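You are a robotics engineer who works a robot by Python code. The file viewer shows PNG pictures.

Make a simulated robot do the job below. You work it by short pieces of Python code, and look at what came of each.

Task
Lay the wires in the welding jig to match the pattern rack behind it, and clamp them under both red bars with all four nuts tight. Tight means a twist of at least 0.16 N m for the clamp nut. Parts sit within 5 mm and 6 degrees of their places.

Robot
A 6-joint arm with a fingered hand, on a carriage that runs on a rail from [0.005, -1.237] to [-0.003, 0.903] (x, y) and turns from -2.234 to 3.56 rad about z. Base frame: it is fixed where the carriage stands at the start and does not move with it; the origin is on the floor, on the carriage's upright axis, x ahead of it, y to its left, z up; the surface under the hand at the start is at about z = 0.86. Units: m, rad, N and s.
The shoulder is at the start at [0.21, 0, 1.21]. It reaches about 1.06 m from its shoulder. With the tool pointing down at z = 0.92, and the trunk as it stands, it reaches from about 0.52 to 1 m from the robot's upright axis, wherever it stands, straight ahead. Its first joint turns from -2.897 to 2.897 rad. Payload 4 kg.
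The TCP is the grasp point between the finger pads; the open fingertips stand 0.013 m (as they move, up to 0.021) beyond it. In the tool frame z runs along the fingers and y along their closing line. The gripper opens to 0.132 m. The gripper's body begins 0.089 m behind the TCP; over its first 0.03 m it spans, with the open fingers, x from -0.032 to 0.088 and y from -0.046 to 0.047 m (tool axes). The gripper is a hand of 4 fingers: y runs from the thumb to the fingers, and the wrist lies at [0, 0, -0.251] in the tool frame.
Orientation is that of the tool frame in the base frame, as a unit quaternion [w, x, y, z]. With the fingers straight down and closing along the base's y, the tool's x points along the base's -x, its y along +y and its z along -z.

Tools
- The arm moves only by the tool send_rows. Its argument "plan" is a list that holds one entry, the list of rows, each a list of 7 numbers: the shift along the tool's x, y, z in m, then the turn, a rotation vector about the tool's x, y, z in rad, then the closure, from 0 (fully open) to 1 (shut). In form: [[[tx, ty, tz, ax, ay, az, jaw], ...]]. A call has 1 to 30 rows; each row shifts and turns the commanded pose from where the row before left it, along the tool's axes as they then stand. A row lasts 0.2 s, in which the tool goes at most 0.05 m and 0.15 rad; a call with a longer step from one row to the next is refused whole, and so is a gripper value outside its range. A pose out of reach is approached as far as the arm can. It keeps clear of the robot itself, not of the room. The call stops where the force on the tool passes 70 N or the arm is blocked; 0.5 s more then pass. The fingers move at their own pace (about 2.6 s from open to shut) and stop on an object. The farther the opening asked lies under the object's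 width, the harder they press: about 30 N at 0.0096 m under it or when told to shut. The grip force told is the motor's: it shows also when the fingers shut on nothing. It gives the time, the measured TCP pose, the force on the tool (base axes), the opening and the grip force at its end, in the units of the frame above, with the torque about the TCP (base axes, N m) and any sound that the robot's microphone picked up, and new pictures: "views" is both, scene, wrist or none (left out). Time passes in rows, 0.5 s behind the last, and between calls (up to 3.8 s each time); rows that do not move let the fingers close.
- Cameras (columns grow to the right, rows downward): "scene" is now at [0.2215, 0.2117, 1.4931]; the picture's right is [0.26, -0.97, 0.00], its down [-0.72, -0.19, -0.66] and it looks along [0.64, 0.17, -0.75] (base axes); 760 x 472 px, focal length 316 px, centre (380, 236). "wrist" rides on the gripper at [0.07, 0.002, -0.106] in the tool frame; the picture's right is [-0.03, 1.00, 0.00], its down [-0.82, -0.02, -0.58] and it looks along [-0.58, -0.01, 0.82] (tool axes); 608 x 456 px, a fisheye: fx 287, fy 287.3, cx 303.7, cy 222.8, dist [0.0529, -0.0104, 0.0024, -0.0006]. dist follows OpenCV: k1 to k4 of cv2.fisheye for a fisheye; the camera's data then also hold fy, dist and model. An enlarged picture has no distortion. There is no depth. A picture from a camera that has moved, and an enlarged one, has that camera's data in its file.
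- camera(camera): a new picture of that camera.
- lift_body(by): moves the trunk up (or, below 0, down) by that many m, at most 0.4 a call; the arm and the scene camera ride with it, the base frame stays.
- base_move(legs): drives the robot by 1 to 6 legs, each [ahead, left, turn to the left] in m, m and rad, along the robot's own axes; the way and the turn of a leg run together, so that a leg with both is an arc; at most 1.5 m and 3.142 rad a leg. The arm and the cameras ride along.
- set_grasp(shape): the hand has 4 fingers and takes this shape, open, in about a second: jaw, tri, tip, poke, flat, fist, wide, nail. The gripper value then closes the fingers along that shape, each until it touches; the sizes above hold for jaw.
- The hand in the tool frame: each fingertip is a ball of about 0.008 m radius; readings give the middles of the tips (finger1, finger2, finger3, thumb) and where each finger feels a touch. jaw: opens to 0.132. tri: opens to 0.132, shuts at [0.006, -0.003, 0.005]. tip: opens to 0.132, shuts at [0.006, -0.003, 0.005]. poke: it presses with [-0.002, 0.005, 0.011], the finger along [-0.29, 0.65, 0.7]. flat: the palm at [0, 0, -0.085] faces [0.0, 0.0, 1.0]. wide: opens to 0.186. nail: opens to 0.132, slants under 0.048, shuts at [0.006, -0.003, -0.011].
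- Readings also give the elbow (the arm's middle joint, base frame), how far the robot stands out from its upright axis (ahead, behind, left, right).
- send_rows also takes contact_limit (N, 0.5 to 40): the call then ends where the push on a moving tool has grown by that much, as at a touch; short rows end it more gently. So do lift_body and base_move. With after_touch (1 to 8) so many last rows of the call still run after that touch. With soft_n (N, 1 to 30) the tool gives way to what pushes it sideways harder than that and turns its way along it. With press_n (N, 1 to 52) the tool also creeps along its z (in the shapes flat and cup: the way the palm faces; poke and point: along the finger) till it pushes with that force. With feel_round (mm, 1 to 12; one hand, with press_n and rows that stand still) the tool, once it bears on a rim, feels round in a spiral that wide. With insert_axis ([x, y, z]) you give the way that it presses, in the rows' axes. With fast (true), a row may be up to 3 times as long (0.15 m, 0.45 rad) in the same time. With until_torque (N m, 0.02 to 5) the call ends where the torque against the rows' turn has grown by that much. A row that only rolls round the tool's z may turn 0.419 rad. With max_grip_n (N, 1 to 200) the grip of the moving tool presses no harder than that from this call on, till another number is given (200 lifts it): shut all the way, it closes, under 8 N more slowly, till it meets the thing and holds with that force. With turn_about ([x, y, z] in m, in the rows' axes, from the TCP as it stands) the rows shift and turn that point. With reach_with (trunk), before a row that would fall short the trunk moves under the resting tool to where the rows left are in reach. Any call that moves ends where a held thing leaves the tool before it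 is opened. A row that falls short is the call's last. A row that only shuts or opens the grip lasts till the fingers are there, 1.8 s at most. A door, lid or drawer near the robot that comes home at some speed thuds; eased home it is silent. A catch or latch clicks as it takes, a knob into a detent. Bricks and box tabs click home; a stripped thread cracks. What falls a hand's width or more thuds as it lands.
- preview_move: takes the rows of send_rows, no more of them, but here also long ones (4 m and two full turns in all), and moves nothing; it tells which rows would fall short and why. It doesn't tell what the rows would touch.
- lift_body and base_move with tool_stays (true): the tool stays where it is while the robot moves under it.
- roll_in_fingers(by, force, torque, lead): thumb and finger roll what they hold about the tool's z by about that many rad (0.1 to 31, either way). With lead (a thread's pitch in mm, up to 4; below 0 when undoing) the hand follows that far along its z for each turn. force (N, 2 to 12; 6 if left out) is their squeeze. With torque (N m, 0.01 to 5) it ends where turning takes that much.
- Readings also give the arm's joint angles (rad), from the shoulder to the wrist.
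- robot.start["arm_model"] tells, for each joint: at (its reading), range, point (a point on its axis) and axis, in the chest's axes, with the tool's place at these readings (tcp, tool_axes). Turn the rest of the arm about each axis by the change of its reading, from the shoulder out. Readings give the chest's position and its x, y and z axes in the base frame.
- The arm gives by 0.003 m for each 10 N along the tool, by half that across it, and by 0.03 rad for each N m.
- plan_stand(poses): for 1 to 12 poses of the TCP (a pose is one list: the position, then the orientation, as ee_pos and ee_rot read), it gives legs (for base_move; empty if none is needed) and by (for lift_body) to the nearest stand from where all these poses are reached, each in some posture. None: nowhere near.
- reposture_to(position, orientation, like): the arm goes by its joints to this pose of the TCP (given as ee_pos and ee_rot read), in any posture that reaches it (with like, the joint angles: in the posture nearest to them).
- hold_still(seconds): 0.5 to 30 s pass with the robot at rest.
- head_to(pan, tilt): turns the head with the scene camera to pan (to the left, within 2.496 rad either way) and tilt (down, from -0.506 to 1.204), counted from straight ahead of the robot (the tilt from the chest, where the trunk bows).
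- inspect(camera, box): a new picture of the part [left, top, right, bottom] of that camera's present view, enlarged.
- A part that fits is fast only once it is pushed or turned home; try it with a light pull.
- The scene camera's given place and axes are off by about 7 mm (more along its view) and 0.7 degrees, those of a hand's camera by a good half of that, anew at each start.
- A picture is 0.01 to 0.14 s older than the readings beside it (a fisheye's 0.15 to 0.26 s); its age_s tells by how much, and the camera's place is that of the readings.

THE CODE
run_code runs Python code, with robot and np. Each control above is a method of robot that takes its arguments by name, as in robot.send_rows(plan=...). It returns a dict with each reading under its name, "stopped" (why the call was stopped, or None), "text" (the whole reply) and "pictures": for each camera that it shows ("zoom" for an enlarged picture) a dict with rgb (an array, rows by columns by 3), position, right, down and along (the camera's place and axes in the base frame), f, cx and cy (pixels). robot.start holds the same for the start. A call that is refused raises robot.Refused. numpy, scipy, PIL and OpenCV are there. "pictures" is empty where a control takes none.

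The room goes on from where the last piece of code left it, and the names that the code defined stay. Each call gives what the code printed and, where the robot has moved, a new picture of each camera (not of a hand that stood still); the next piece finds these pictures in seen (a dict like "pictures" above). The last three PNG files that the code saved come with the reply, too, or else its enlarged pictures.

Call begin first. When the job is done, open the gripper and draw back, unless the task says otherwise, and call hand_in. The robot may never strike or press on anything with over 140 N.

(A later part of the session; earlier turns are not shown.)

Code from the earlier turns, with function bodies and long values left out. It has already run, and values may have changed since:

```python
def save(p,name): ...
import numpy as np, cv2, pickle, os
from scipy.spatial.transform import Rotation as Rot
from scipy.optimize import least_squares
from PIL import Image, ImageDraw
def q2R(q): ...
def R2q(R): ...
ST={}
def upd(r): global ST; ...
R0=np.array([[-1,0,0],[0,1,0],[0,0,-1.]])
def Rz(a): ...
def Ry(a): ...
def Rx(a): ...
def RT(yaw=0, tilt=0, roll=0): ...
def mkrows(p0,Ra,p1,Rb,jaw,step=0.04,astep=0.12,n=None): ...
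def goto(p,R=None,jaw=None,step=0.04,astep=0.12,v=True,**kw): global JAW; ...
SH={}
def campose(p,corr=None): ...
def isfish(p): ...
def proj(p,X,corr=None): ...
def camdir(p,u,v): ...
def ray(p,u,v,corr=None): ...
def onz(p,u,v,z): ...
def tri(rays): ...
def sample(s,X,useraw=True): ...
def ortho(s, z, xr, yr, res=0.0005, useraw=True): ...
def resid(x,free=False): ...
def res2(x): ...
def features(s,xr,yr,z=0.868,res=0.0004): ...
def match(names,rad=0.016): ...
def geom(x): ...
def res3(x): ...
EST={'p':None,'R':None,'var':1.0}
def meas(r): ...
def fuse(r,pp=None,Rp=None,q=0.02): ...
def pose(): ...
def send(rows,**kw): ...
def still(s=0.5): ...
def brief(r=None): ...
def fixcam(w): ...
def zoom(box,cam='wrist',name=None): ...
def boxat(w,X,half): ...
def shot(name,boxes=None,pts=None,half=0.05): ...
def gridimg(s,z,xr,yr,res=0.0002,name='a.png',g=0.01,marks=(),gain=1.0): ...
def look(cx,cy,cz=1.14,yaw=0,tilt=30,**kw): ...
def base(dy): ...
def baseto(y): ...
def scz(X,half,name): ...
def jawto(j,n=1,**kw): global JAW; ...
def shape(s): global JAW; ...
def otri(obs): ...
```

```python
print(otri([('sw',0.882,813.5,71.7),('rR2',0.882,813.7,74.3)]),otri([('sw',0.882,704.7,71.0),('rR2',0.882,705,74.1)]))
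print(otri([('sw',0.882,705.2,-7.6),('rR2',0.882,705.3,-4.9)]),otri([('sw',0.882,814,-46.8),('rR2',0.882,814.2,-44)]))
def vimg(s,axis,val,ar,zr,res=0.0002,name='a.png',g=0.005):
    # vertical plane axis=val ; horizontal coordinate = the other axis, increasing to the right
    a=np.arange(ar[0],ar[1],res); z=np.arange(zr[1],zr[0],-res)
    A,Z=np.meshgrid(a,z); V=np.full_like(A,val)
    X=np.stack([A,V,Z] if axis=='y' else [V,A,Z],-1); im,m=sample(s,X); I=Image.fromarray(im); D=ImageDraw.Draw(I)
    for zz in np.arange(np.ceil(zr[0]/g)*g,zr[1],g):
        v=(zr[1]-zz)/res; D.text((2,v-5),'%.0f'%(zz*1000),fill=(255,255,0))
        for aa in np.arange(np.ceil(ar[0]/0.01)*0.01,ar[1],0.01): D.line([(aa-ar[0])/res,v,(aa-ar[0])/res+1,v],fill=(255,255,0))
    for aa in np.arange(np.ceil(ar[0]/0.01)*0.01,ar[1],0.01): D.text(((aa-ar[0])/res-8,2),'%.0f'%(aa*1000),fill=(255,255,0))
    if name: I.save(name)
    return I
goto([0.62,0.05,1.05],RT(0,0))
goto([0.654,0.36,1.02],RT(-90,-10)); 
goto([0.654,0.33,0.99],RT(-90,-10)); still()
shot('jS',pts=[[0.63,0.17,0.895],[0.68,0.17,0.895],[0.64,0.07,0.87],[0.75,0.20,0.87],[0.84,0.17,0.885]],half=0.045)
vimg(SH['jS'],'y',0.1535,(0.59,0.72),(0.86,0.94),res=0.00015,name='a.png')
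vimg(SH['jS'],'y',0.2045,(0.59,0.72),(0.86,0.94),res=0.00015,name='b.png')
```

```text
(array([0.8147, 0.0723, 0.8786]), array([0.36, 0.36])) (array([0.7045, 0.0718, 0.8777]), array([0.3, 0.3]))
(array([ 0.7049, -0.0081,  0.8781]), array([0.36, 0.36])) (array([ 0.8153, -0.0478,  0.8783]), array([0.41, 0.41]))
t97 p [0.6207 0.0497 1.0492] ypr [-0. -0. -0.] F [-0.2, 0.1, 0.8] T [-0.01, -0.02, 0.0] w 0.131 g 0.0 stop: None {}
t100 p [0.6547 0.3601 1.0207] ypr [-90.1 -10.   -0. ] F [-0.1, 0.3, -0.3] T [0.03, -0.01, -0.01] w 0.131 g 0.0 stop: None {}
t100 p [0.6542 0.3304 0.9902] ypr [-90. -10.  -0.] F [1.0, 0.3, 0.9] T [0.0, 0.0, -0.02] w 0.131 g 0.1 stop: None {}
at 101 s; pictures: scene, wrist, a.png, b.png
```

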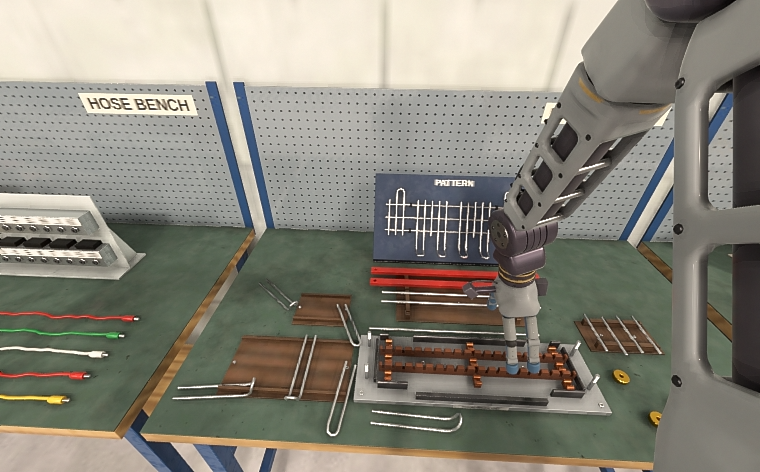

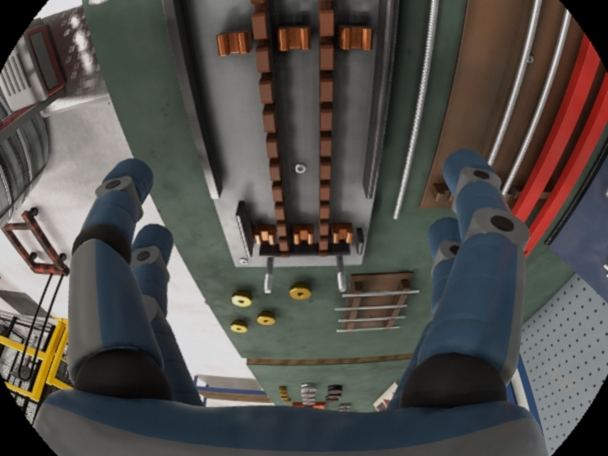

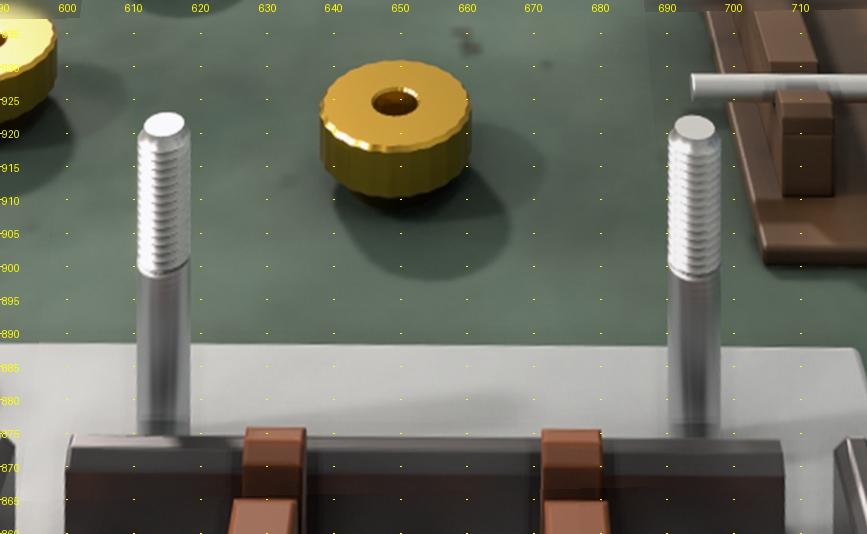

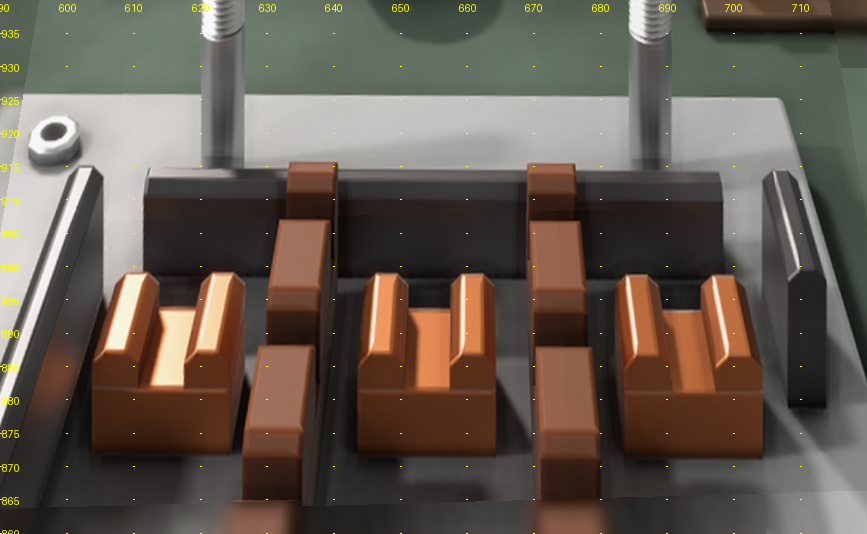

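```python
goto([0.66,0.33,1.03],RT(-90,0))
goto([0.545,0.27,0.98],RT(-90,0),jaw=0.9); r=jawto(0.9,3); print(r['gripper_width'],r['fingertips'])
def tipsimg(name,box=[220,125,390,295],extra=()):
    z=zoom(box); p,R=pose(); I=Image.fromarray(z['rgb']); D=ImageDraw.Draw(I)
    for t in ST['fingertips']:
        X=p+R@np.array(t); u,v=proj(z,X); rr=0.008/np.linalg.norm(X-campose(z)[0])*z['f']
        D.ellipse([u-rr,v-rr,u+rr,v+rr],outline=(255,255,0))
    for X in extra:
        u,v=proj(z,X); D.line([u-4,v,u+4,v],fill=(255,0,0)); D.line([u,v-4,u,v+4],fill=(255,0,0))
    I.save(name); return z
tipsimg('a.png')
goto([0.545,0.27,0.885],RT(-90,0))
r=goto([0.545,0.27,0.868],RT(-90,0),step=0.001,contact_limit=3); print(r['text'])
r=still(1.0); brief(r)
goto([0.545,0.27,0.98],RT(-90,0))
```

```text
t102 p [0.66   0.3304 1.03  ] ypr [-89.9  -0.    0. ] F [0.2, -0.2, 0.6] T [-0.03, 0.02, 0.01] w 0.131 g 0.1 stop: None {}
t103 p [0.5454 0.27   0.9801] ypr [-89.9  -0.    0.1] F [-0.1, 0.2, -0.2] T [0.0, -0.02, 0.02] w 0.0815 g 0.0 stop: None {}
0.0139 [[0.0181, 0.0128, 0.0047], [-0.0175, 0.0131, 0.0046], [-0.0176, -0.0125, 0.005], [0.0176, -0.016, 0.0047]]
t106 p [0.5442 0.2699 0.8877] ypr [-89.9  -0.1   0.2] F [-3.6, -1.6, 8.1] T [0.02, -0.24, -0.01] w 0.0134 g 0.1 stop: None {'touch': [[0.0172, 0.0272, -0.0006], [-0.0146, 0.0278, -0.0009], None, None]}
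t106 p [0.543  0.2711 0.8876] ypr [-89.9  -0.2   0.5] F [-5.8, -1.6, 5.2] T [0.03, -0.16, 0.01] w 0.0129 g 0.1 stop: stopped in row 2: the force on the tool changed by as much as was asked; the commanded pose now lies on the row's line, as far along as the tool got {'touch': [[0.0183, 0.0284, 0.0002], [-0.0153, 0.0291, 0.0001], None, None], 'stopped in row 2': "the force on the tool changed by as much as was asked; the commanded pose now lies on the row's line, as far along as the tool got"}
t: 106.5
ee_pos: [0.5431, 0.2708, 0.8879]
ee_rot: [0.004, 0.707, 0.707, 0.001]
contact_force: [-5.8, -1.6, 5.2]
wrist_torque: [0.03, -0.16, 0.01]
gripper_width: 0.0129
grasp_force: 0.1
shape: jaw
fingertips: [[0.0177, 0.0131, 0.0049], [-0.0177, 0.0143, 0.0051], [-0.018, -0.0153, 0.0047], [0.0179, -0.0152, 0.0051]]
touch: [[0.0183, 0.0284, 0.0002], [-0.0153, 0.0291, 0.0001], -, -]
joint angles: [0.33, 0.682, 0.0, 2.428, 0.002, 0.023, -0.332]
elbow: [0.4918, 0.2883, 1.5145]
joints allow a turn about the tool's z of: [3.665, -2.967]
trunk travel left (down, up): [-0.525, 0.104]
robot x, y, heading: [0.0003, 0.3871, -0.002]
stands out: [0.602, 0.3, 0.749, 1.852]
chest position: [0.2085, 0.384, 1.2095]
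chest axes: [[1.0, 0.0, 0.0003], [0.0, 1.0, 0.0], [-0.0003, 0.0, 1.0]]
head pan, tilt: [0.051, 0.602]
stopped in row 2: the force on the tool changed by as much as was asked; the commanded pose now lies on the row's line, as far along as the tool got
t108 p [0.543  0.2711 0.8876] ypr [-89.9  -0.2   0.5] F [-9.2, -5.9, 7.1] T [-0.02, -0.21, -0.09] w 0.0138 g 0.0 stop: None {'mean force': [-8.23, -4.65, 6.42], 'touch': [[0.0179, 0.0297, -0.0006], [-0.0165, 0.0302, -0.0002], None, None]}
t108 p [0.5497 0.2716 0.9799] ypr [-90.1   0.2  -0.6] F [-0.5, -0.7, -0.2] T [0.02, 0.0, -0.02] w 0.0133 g 0.0 stop: None {}
at 109 s; pictures: scene, wrist, a.png
```

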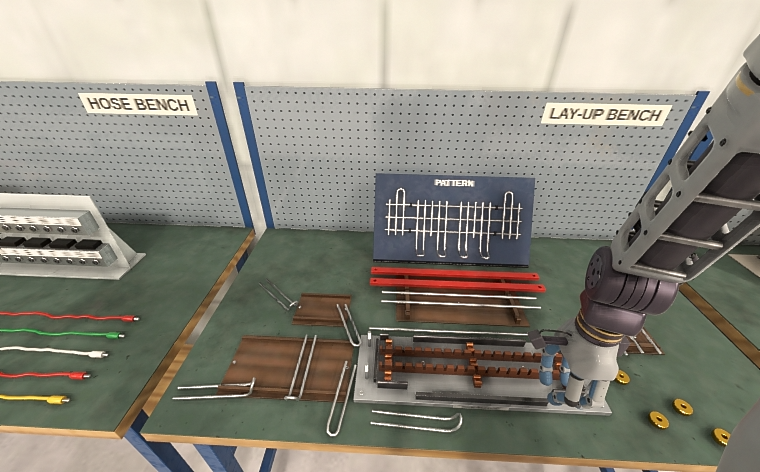

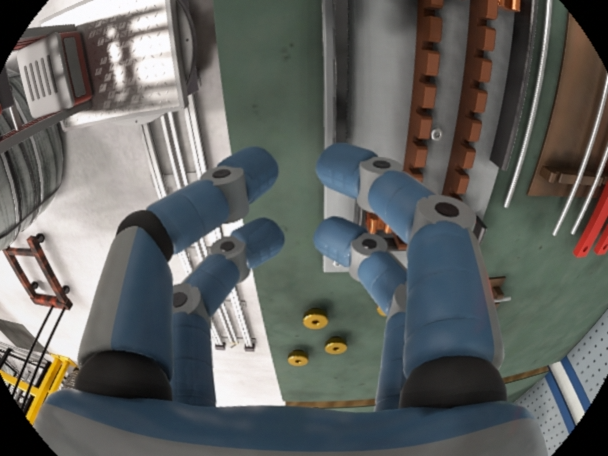

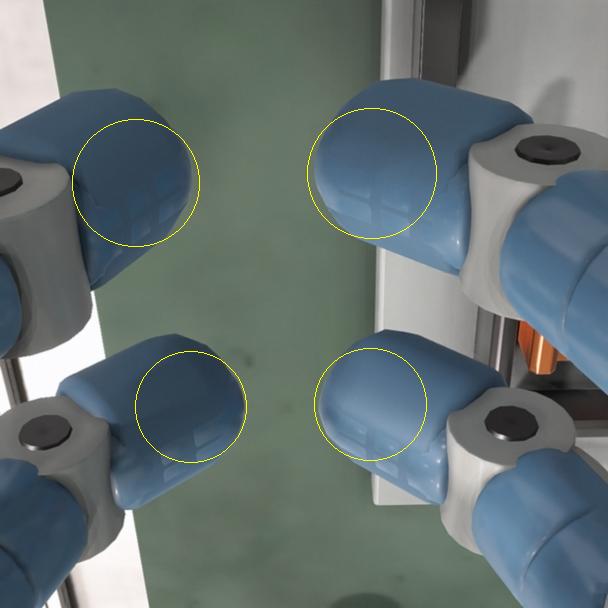

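```python
def send(rows,**kw):
    p,R=pose(); L=0
    for w in rows:
        p=p+R@np.array(w[:3]); R=R@Rot.from_rotvec(w[3:6]).as_matrix(); L+=np.linalg.norm(w[:3])+0.2*np.linalg.norm(w[3:6])
    r=upd(robot.send_rows(plan=[rows],**kw))
    if any(k in kw for k in('press_n','soft_n','turn_about','feel_round')) or r['stopped']: fuse(r)
    elif L<1e-9: pass
    elif np.linalg.norm(np.array(r['contact_force'])-F0)>3.5: EST.update(p=p,R=R)
    else: fuse(r,p,R,q=0.01+min(L*0.7,0.25))
    return r
F0=np.zeros(3)
def brief(r=None):
    r=r or ST
    p,R=pose()
    e=Rot.from_matrix(R@R0.T).as_euler('ZYX',degrees=True)
    known=('t','ee_pos','ee_rot','contact_force','wrist_torque','gripper_width','grasp_force','shape','fingertips','joint angles','elbow','trunk travel left (down, up)','robot x, y, heading','stands out','chest position','chest axes','head pan, tilt','text','stopped','pictures',"joints allow a turn about the tool's z of")
    print('t%.0f p'%r['t'],p,'ypr',np.round(e,1),'F',r['contact_force'],'T',r['wrist_torque'],'w',r['gripper_width'],'g',r['grasp_force'],'STOP:'+r['stopped'][:70] if r['stopped'] else '', {k:v for k,v in r.items() if k not in known and not k.startswith('stopped')} or '')
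goto([0.62,0.27,1.12],RT(-90,0))
r=upd(robot.lift_body(by=-0.12)); fuse(r); print(r['text'])
goto([0.53,0.15,0.98],RT(0,0)); print(ST['joint angles'])
goto([0.53,0.15,0.90],RT(0,0),contact_limit=4)
r=goto([0.53,0.15,0.868],RT(0,0),step=0.001,contact_limit=3); print(r['ee_pos'],r['fingertips'])
r=still(1.0); brief(r)
goto([0.53,0.15,0.98],RT(0,0))
```

```text
t110 p [0.6185 0.2666 1.1232] ypr [-90.2   0.1  -0.1] F [-0.5, -0.5, -0.1] T [0.01, -0.01, 0.02] w 0.0133 g 0.1  
t: 111.7
ee_pos: [0.6169, 0.2676, 1.0001]
ee_rot: [-0.002, 0.708, 0.706, 0.002]
contact_force: [-0.3, -0.6, 0.1]
wrist_torque: [0.0, 0.03, -0.06]
gripper_width: 0.0133
grasp_force: 0.1
shape: jaw
fingertips: [[0.0182, 0.0151, 0.0063], [-0.0181, 0.0153, 0.0047], [-0.018, -0.0153, 0.0047], [0.0179, -0.0152, 0.0051]]
joint angles: [0.339, 0.093, 0.0, 2.328, 0.005, 0.723, -0.339]
elbow: [0.3557, 0.3576, 1.5094]
trunk travel left (down, up): [-0.405, 0.224]
robot x, y, heading: [0.0003, 0.3871, -0.002]
stands out: [0.68, 0.3, 0.749, 1.852]
chest position: [0.2802, 0.3847, 1.0898]
chest axes: [[1.0, 0.0, 0.0], [0.0, 1.0, 0.0], [0.0, 0.0, 1.0]]
head pan, tilt: [0.051, 0.602]
t115 p [0.5301 0.1499 0.9799] ypr [ 0.2 -0.1 -0.1] F [-0.9, -0.3, -0.5] T [0.0, -0.02, 0.01] w 0.0133 g 0.1  
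[0.754, 0.099, 0.0, 2.391, 0.0, 0.648, -2.33]
t119 p [0.5308 0.1504 0.9002] ypr [ 0.1  0.  -0. ] F [0.1, 0.4, 0.8] T [0.01, 0.0, 0.0] w 0.0133 g 0.1  
t125 p [0.5308 0.1498 0.8751] ypr [ 0.2  0.  -0.2] F [-0.4, 0.6, 0.5] T [0.04, 0.03, -0.03] w 0.0134 g 0.1 STOP:stopped in row 29: the force on the tool changed by as much as was ask {'touch': [[0.0187, 0.0134, 0.0152], None, None, None]}
[0.5308, 0.149, 0.8756] [[0.0175, 0.0145, 0.0048], [-0.0181, 0.0153, 0.0047], [-0.018, -0.0153, 0.0047], [0.0179, -0.0152, 0.0051]]
t126 p [0.5308 0.1498 0.8751] ypr [ 0.2  0.  -0.2] F [0.2, 0.5, 1.0] T [-0.02, 0.02, 0.01] w 0.0134 g 0.0  {'mean force': [0.34, 0.17, 0.79], 'touch': [[0.019, 0.013, 0.0141], None, None, None]}
t127 p [0.53   0.149  0.9797] ypr [ 0.1 -0.1 -0.1] F [0.4, 0.5, -0.1] T [-0.03, 0.03, -0.02] w 0.0132 g 0.0
at 127 s; pictures: scene, wrist
```

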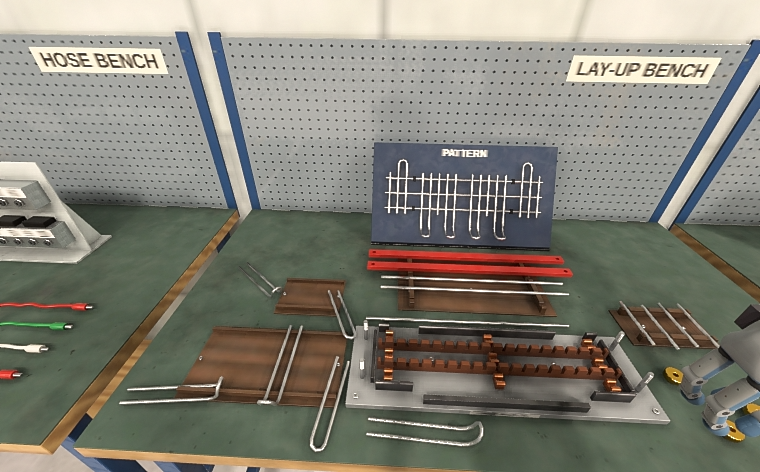

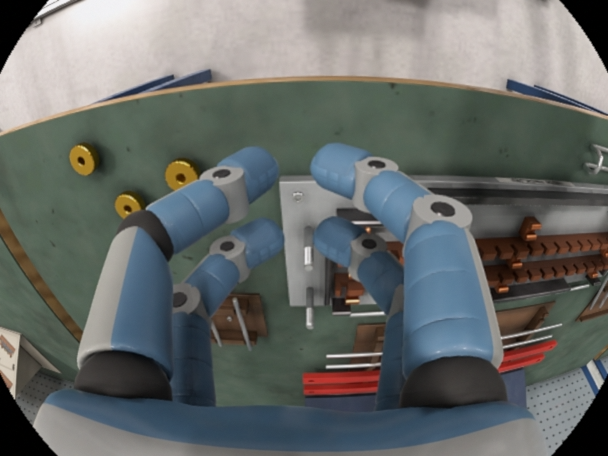

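```python
from scipy.ndimage import gaussian_filter1d
ZT=0.8607; DW=0.0046
def wire_obs(s,P0,P1,n=12,rng=0.005,dw=None,minsc=12,avg=0.0015):
    dw=dw or DW
    P0=np.array(P0,float);P1=np.array(P1,float);t=(P1-P0)/np.linalg.norm(P1-P0);o=campose(s['raw'])[0];out=[]
    st=0.0001;a=np.arange(-rng-0.004,rng+0.004,st);b=np.linspace(-avg,avg,9)
    for f in np.linspace(0,1,n):
        C=P0+(P1-P0)*f;v=np.cross(t,C-o);v/=np.linalg.norm(v)
        X=C+a[None,:,None]*v+b[:,None,None]*t
        im,m=sample(s,X,useraw=False)
        if not m.all(): continue
        pr=im.astype(float).mean(0)
        g=np.linalg.norm(gaussian_filter1d(np.sqrt(pr)*10,2.0,axis=0,order=1),axis=1)*10
        sat=(pr.max(1)-pr.min(1))/(pr.max(1)+5); br=pr.mean(1)
        h=int(round(dw/2/st)); idx=np.arange(40,len(a)-40)
        inner=np.array([br[i-h+3:i+h-2].mean() for i in idx]); isat=np.array([sat[i-h+3:i+h-2].mean() for i in idx])
        outer=np.array([(br[i-h-8:i-h-2].mean()+br[i+h+3:i+h+9].mean())/2 for i in idx])
        sc=np.sqrt(g[idx-h]*g[idx+h])+0.3*(inner-outer)-60*isat
        k=np.argmax(sc)
        if sc[k]<minsc or isat[k]>0.16 or k in(0,len(idx)-1): continue
        d=C+a[idx[k]]*v-o; out.append((o,d/np.linalg.norm(d),f,a[idx[k]],sc[k]))
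    return out
def fitline(obs,P0,P1,zsig=0.02,xsig=0.02):
    P0=np.array(P0,float);P1=np.array(P1,float);t=(P1-P0)/np.linalg.norm(P1-P0)
    h=np.cross([0,0,1],t);h/=np.linalg.norm(h);u=np.cross(t,h)
    O=np.array([o[0] for o in obs]);D=np.array([o[1] for o in obs])
    def ends(x): return P0+x[0]*h+x[1]*u,P1+x[2]*h+x[3]*u
    def f(x):
        A,B=ends(x);n=np.cross(D,B-A);n/=np.linalg.norm(n,axis=1)[:,None]
        return np.concatenate([np.sum(n*(O-A),1)/0.0004,x/np.array([xsig,zsig,xsig,zsig])])
    s=least_squares(f,np.zeros(4),loss='soft_l1',x_scale=0.001);A,B=ends(s.x)
    return A,B,np.median(np.abs(s.fun[:-4]))*0.4,len(obs)
def wirefit(shots,P0,P1,n=14,rng=0.005,zsig=0.02,it=2):
    for i in range(it):
        obs=sum([wire_obs(SH[k],P0,P1,n,rng if i==0 else 0.0025) for k in shots],[])
        A,B,e,m=fitline(obs,P0,P1,zsig); 
        if i==0: Q0,Q1=P0,P1
        P0,P1=A,B
    return A,B,round(float(e),2),m
goto([0.70,0.385,1.02],RT(-90,0),jaw=0.0)
goto([0.84,0.42,1.03],RT(-90,15)); still()
shot('r1',pts=[[0.835,y,0.878] for y in(0.22,0.33,0.44,0.54)]+[[0.75,y,0.863] for y in(0.28,0.42,0.54)],half=0.06)
goto([0.72,0.42,1.03],RT(-90,15)); still()
shot('r2',pts=[[0.835,y,0.878] for y in(0.22,0.46,0.54)]+[[0.75,y,0.863] for y in(0.24,0.35,0.45,0.55)],half=0.06)
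for xx,zz in((0.829,0.878),(0.8635,0.878),(0.752,0.863)):
    print(wirefit(['r1','r2','rL','rR'],[xx,0.21,zz],[xx-0.001,0.58,zz],n=25))
```

```text
t130 p [0.7009 0.3853 1.0204] ypr [-90.1   0.1  -0.2] F [0.0, -0.3, -0.3] T [0.0, 0.02, -0.04] w 0.132 g 0.0  
t132 p [0.84   0.4191 1.03  ] ypr [-90.1  15.    0. ] F [0.4, 0.1, -0.4] T [0.02, 0.02, -0.02] w 0.132 g 0.1  
t133 p [0.7202 0.4197 1.0298] ypr [-90.1  15.    0.1] F [0.2, 0.5, 0.0] T [-0.02, 0.0, 0.03] w 0.132 g 0.0  
(array([0.8305, 0.21  , 0.8794]), array([0.8283, 0.58  , 0.879 ]), 0.3, 66)
(array([0.8646, 0.21  , 0.8783]), array([0.8623, 0.58  , 0.8784]), 0.1, 61)
(array([0.7553, 0.21  , 0.8643]), array([0.7503, 0.58  , 0.8647]), 0.12, 73)
at 134 s; pictures: scene, wrist, 326_zoom.png, 327_zoom.png, 328_zoom.png
```

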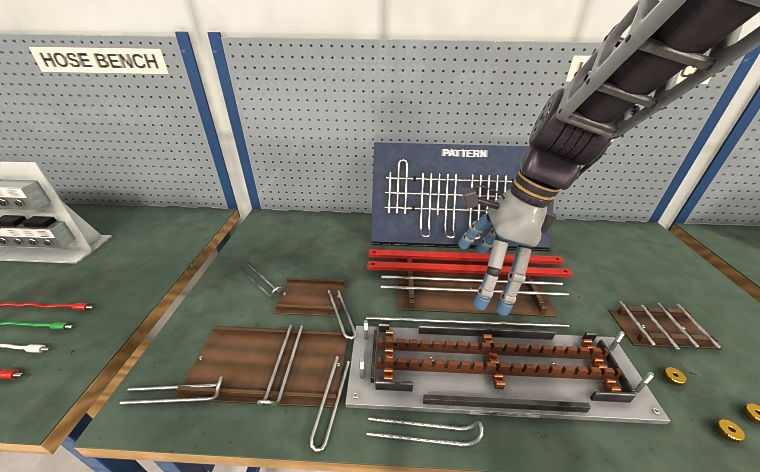

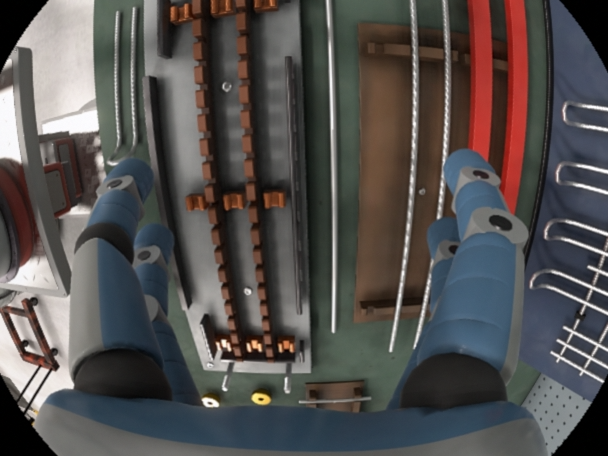

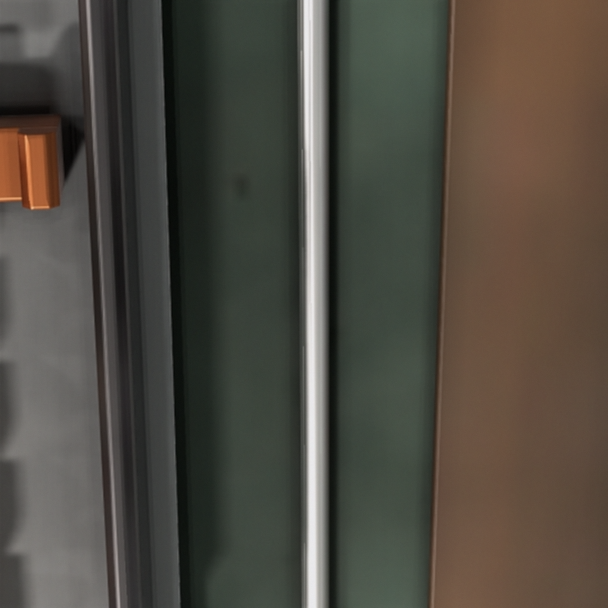

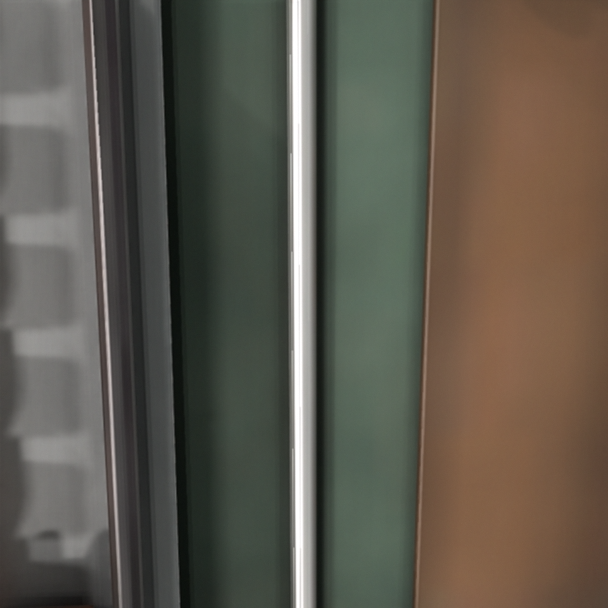

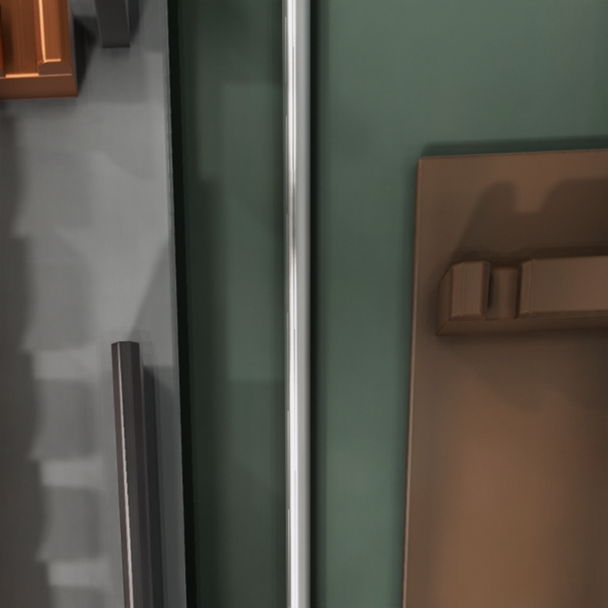

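```python
DW=0.005
def tiny(): Image.new('RGB',(8,8)).save('t.png')
def settle(p,R,n=2):
    for i in range(n):
        goto(np.array(p)+[0,0,0.003],R,v=False); goto(p,R,v=False)
R=RT(-89.66,0); P=np.array([0.8294,0.3861,0.8845])
goto(P+[0,0,0.06],R,jaw=0.9); jawto(0.9,3); settle(P+[0,0,0.025],R)
r=goto(P,R,step=0.003,contact_limit=4)
tipsimg('a.png',extra=[[0.8294,0.3861+d,0.878] for d in(-0.03,0,0.03)])
if not r['stopped']:
    r=jawto(1.0,3,max_grip_n=10); brief(r); print(r['fingertips'])
    r=goto(P+[0,0,0.015],R,step=0.003); print(r['fingertips'])
    tipsimg('b.png',extra=[[0.8294,0.3861+d,0.893] for d in(-0.03,0,0.03)])
    brief(still(1.5))
```

```text
t135 p [0.8294 0.3859 0.9442] ypr [-89.7  -0.    0. ] F [0.5, 0.5, -0.6] T [-0.01, 0.05, 0.02] w 0.0825 g 0.1  
t141 p [0.8294 0.3862 0.8845] ypr [-89.7   0.   -0. ] F [0.1, -0.2, -0.5] T [0.0, -0.01, 0.01] w 0.0121 g 0.1  
t142 p [0.8294 0.3862 0.8845] ypr [-89.7   0.   -0. ] F [-0.2, -0.9, -0.6] T [0.04, 0.02, 0.02] w 0.0015 g 9.5  {'mean force': [0.01, 0.11, 0.23], 'touch': [[0.0176, 0.0032, 0.0054], [-0.0185, 0.003, 0.0051], [-0.018, -0.0036, 0.0059], [0.0177, -0.0034, 0.0048]]}
[[0.018, 0.0079, 0.0051], [-0.0175, 0.0082, 0.0056], [-0.018, -0.0085, 0.0045], [0.0186, -0.008, 0.0045]]
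t144 p [0.8295 0.386  0.8995] ypr [-89.7   0.   -0. ] F [-0.3, 0.1, -1.2] T [0.0, 0.0, -0.01] w 0.0015 g 10.4  {'touch': [[0.0185, 0.004, 0.0062], [-0.018, 0.0038, 0.005], [-0.0182, -0.0033, 0.0053], [0.0186, -0.0027, 0.0053]]}
[[0.018, 0.0079, 0.0051], [-0.0175, 0.0082, 0.0056], [-0.018, -0.0085, 0.0045], [0.0186, -0.008, 0.0045]]
t145 p [0.8295 0.386  0.8995] ypr [-89.7   0.   -0. ] F [0.5, 0.3, -0.8] T [-0.01, 0.0, -0.04] w 0.0015 g 9.7  {'mean force': [-0.17, 0.26, -1.05], 'touch': [[0.0181, 0.0033, 0.006], [-0.0177, 0.0032, 0.0056], [-0.0178, -0.0033, 0.0054], [0.018, -0.0022, 0.0052]]}
at 145 s; pictures: scene, wrist, a.png, b.png
```

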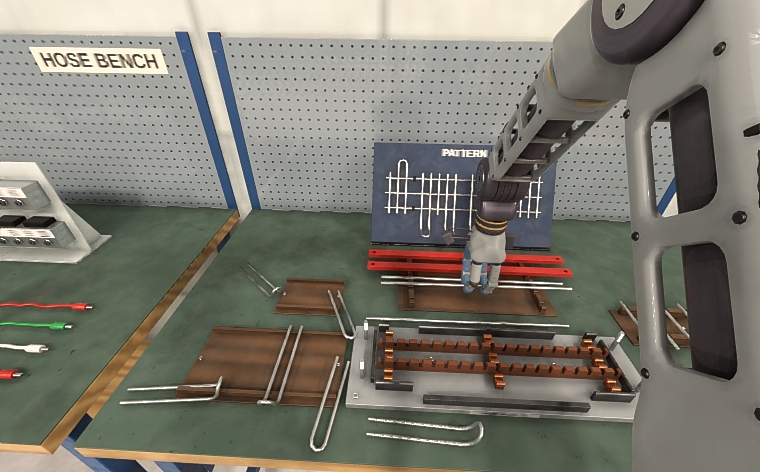

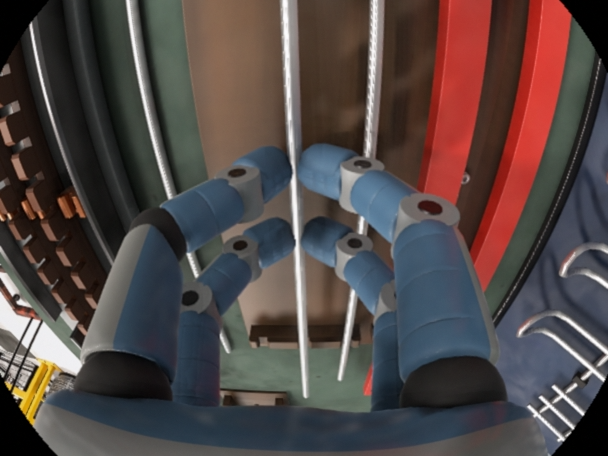

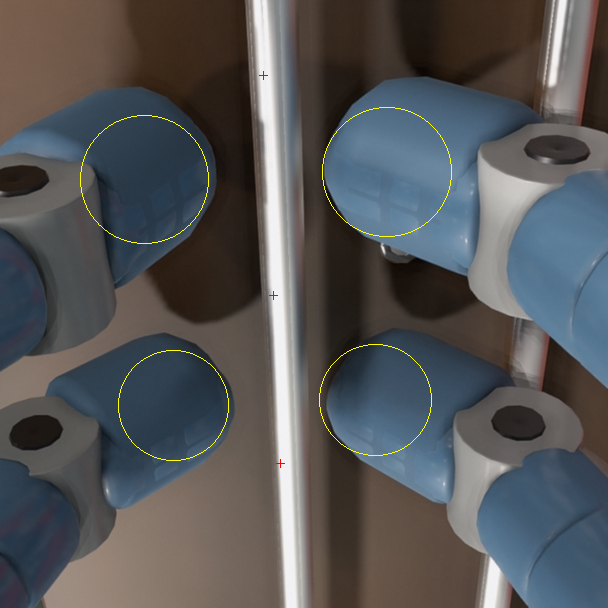

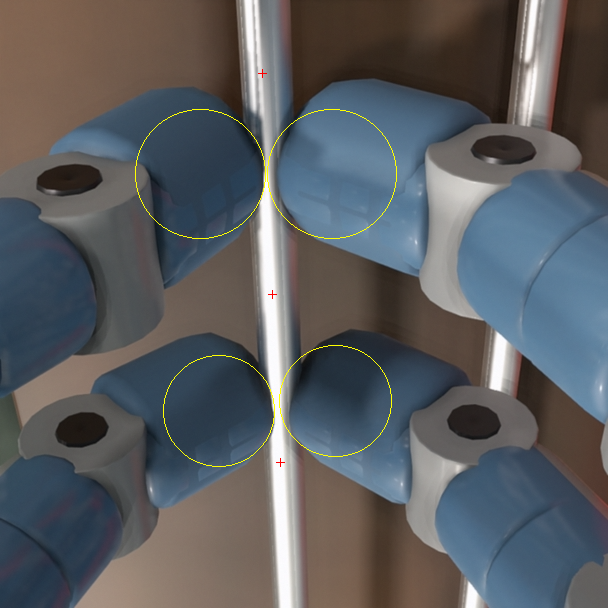

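```python
JC=np.array([0.6538,0.3850]); JY=0.002
def J(u,v,z):  # u: away from robot, v: to the left
    return np.array([JC[0]+u*np.cos(JY)-v*np.sin(JY),JC[1]+u*np.sin(JY)+v*np.cos(JY),z])
goto([0.8294,0.3861,0.95],R,step=0.015)
RJ=RT(-90+np.degrees(JY),0)
goto(J(-0.0395,0,0.95),RJ,step=0.02)
goto(J(-0.0395,0,0.925),RJ,step=0.005,contact_limit=4); settle(J(-0.0395,0,0.925),RJ,1)
def heldlong(name,zw=0.0065):
    p,R=pose()
    shot(name,pts=[p+R@np.array([a,0,zw]) for a in(0.06,0.02,-0.04,-0.11,-0.2)],half=0.025)
    A,B,e,m=wirefit([name],p+R@np.array([0.075,0,zw]),p+R@np.array([-0.2,0,zw]),n=40,zsig=0.0003)
    a=R.T@(A-p);b=R.T@(B-p); print('tool',a,b,e,m)
    t=(A-B)/np.linalg.norm(A-B); C=A-t*0.075
    print('ends in base',C+t*0.209,C,C-t*0.209); return C,t
C,t=heldlong('w1')
gridimg(SH['w1'],0.886,(0.59,0.66),(0.14,0.47),res=0.00025,name='a.png',marks=[J(-0.0395,v,0.886) for v in(0,-0.194)]+[C-t*0.209])
s1=scz(J(-0.04,0.19,0.90),0.04,'b.png'); s2=scz(J(-0.04,-0.19,0.90),0.04,'c.png')
```

```text
t146 p [0.8292 0.3862 0.9502] ypr [-89.7   0.   -0. ] F [-0.2, -0.3, -1.0] T [-0.02, 0.0, -0.04] w 0.0015 g 9.9  {'touch': [[0.0182, 0.004, 0.0058], [-0.0181, 0.0033, 0.0043], [-0.0179, -0.0034, 0.0052], [0.0177, -0.0023, 0.005]]}
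t149 p [0.6141 0.3846 0.9498] ypr [-89.8   0.   -0. ] F [0.3, -0.6, -0.6] T [0.01, -0.02, -0.01] w 0.0016 g 10.0  {'touch': [[0.0185, 0.0024, 0.006], [-0.0183, 0.0028, 0.0054], [-0.0174, -0.0028, 0.0047], [0.0179, -0.004, 0.0058]]}
t150 p [0.6144 0.385  0.9249] ypr [-89.9   0.   -0. ] F [-0.1, 0.3, -1.3] T [-0.01, -0.01, 0.03] w 0.0016 g 10.2  {'touch': [[0.0173, 0.0034, 0.0059], [-0.0179, 0.0027, 0.0048], [-0.0187, -0.0027, 0.0051], [0.0175, -0.0033, 0.0064]]}
tool [0.075  0.0012 0.0065] [-0.2    -0.0005  0.0065] 0.3 39
ends in base [0.6157 0.5938 0.9185] [0.6149 0.3848 0.9185] [0.6141 0.1758 0.9184]
at 152 s; pictures: scene, wrist, a.png, b.png, c.png
```

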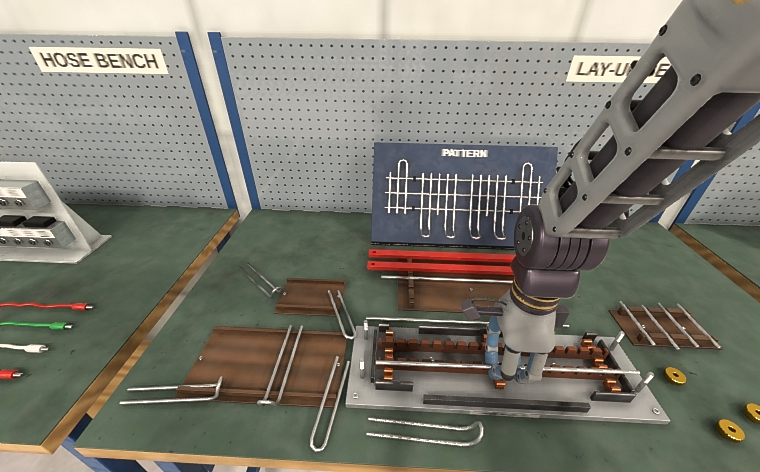

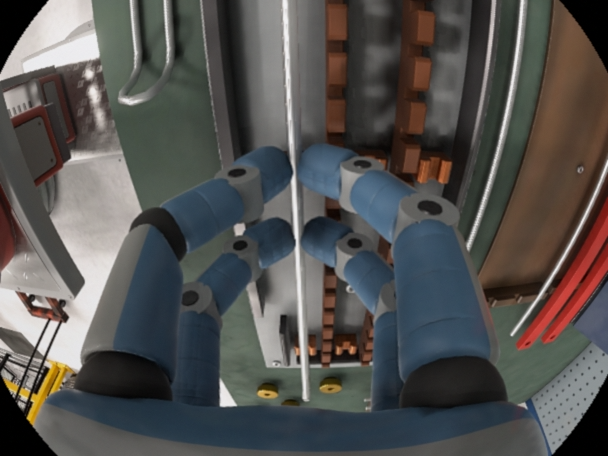

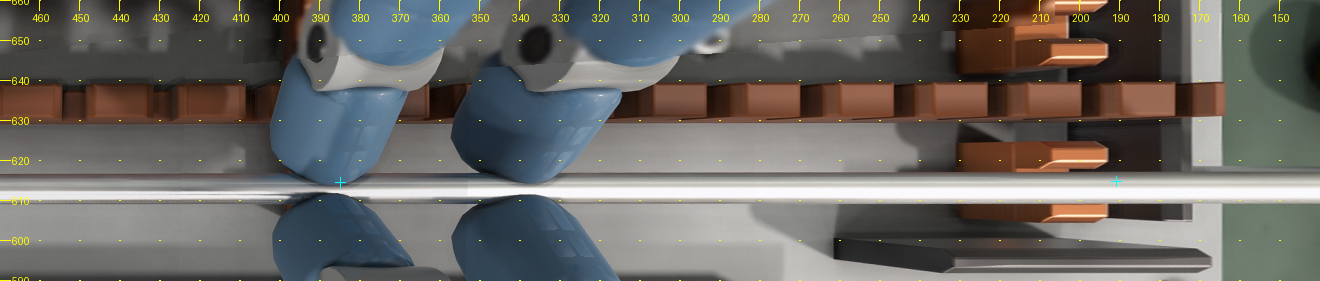

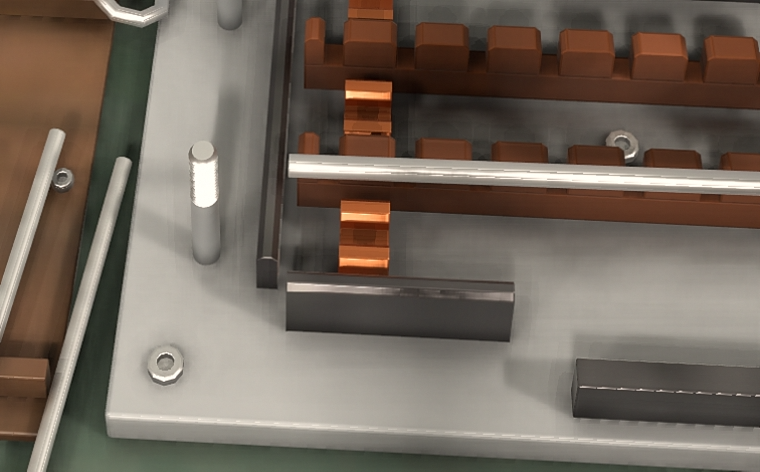

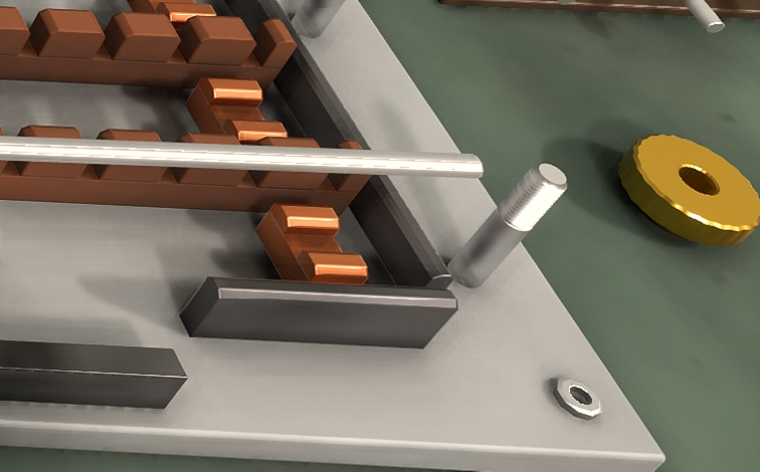

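```python
RW=RT(-90+np.degrees(JY)+0.33,0)
P=J(-0.0395-0.0005,0.0003,0.915)
goto(P,RW,step=0.004,contact_limit=3)
r=goto(P*[1,1,0]+[0,0,0.900],RW,step=0.001,contact_limit=2); print(r['ee_pos'])
C,t=heldlong('w1')
gridimg(SH['w1'],0.886,(0.59,0.66),(0.14,0.47),res=0.00025,name='a.png',marks=[J(-0.0395,v,0.886) for v in(0,-0.194)]+[C-t*0.209])
s1=scz(J(-0.04,0.19,0.90),0.04,'b.png'); s2=scz(J(-0.04,-0.19,0.90),0.04,'c.png')
```

```text
t153 p [0.6139 0.3853 0.915 ] ypr [-89.6   0.   -0. ] F [0.0, -0.1, -1.8] T [0.0, -0.03, 0.02] w 0.0016 g 10.2  {'touch': [[0.0182, 0.0032, 0.0053], [-0.0188, 0.0036, 0.0052], [-0.0177, -0.0027, 0.0048], [0.0188, -0.0027, 0.0058]]}
t156 p [0.6143 0.3845 0.9059] ypr [-89.8   0.1  -0.1] F [-0.4, -0.3, 0.5] T [0.04, -0.03, 0.01] w 0.0018 g 9.7 STOP:stopped in row 12: the force on the tool changed by as much as was ask {'touch': [[0.0179, 0.0032, 0.0057], [-0.0178, 0.004, 0.0065], [-0.0177, -0.0036, 0.005], [0.0171, -0.0028, 0.0058]]}
[0.6135, 0.3848, 0.9063]
tool [0.075  0.0014 0.0065] [-0.2    -0.0012  0.0065] 0.3 39
ends in base [0.6161 0.5935 0.8998] [0.615  0.3845 0.8994] [0.6138 0.1755 0.899 ]
at 156 s; pictures: scene, wrist, a.png, b.png, c.png
```

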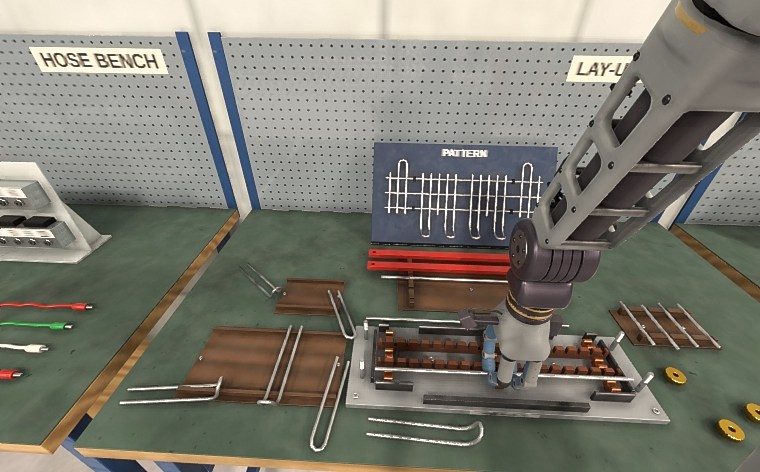

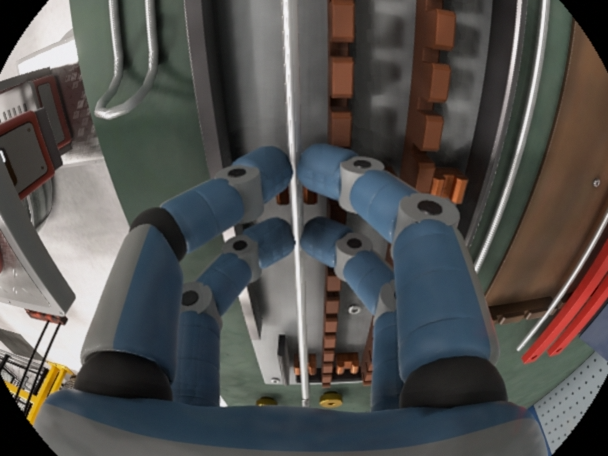

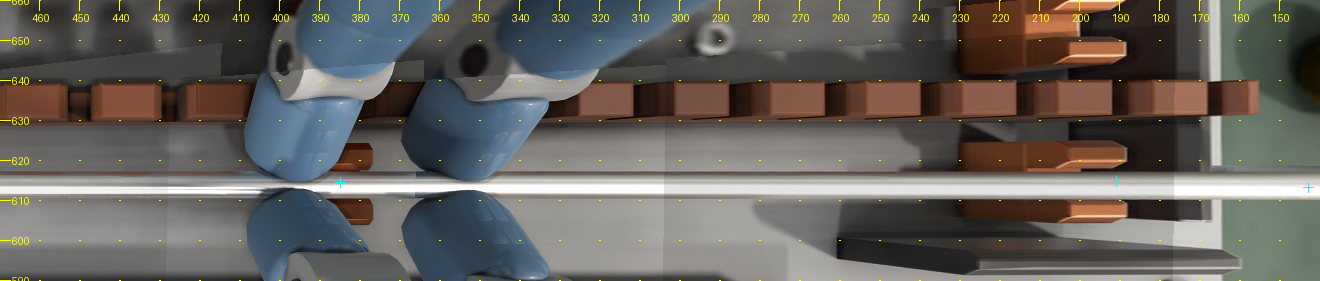

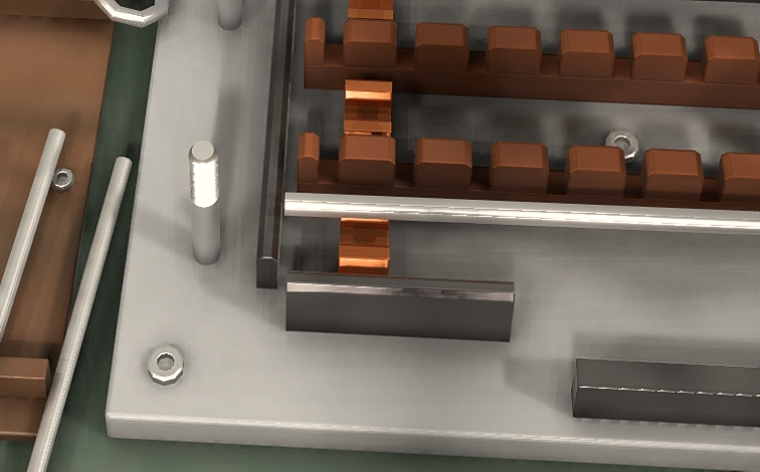

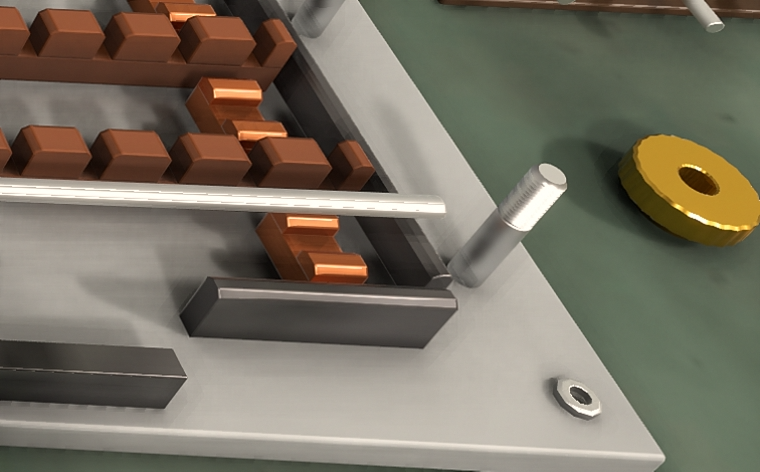

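```python
def rel(d,jaw=None,**kw):
    p,R=pose(); return goto(p+np.array(d),R,jaw=jaw,**kw)
rel([0,0,0.002])
r=jawto(0.93,3); brief(r)
rel([0,0,0.03],step=0.005)
rel([0,0,0.08],jaw=0.3)
p,R=pose()
shot('w1b',pts=[J(-0.04,v,0.885) for v in(0.03,-0.19)],half=0.04)
gridimg(SH['w1b'],0.886,(0.59,0.66),(0.14,0.47),res=0.00025,name='a.png')
s1=scz(J(-0.04,0.19,0.90),0.04,'b.png'); s2=scz(J(-0.04,-0.19,0.90),0.04,'c.png')
```

```text
t156 p [0.6144 0.3846 0.9078] ypr [-89.8   0.1  -0.2] F [-0.3, -0.4, -1.3] T [-0.01, 0.01, 0.02] w 0.0018 g 10.3  {'touch': [[0.0178, 0.0025, 0.0058], [-0.0183, 0.0027, 0.005], [-0.017, -0.0025, 0.0052], [0.0184, -0.0031, 0.0063]]}
t158 p [0.6144 0.3846 0.9078] ypr [-89.8   0.1  -0.2] F [-0.7, -0.5, 1.0] T [-0.01, 0.02, -0.06] w 0.0097 g 0.1  {'mean force': [-0.4, 0.0, -0.08], 'touch': [[0.017, 0.0157, 0.0123], [-0.017, 0.016, 0.0114], None, None]}
t160 p [0.6145 0.3849 0.9376] ypr [-89.8   0.1  -0.1] F [0.0, 0.9, -0.2] T [0.03, -0.01, -0.03] w 0.0092 g 0.1  
t161 p [0.6139 0.3847 1.0179] ypr [-89.7   0.1  -0.1] F [0.0, 0.2, 0.2] T [0.03, 0.02, -0.03] w 0.0669 g 0.0
at 161 s; pictures: scene, wrist, a.png, b.png, c.png
```

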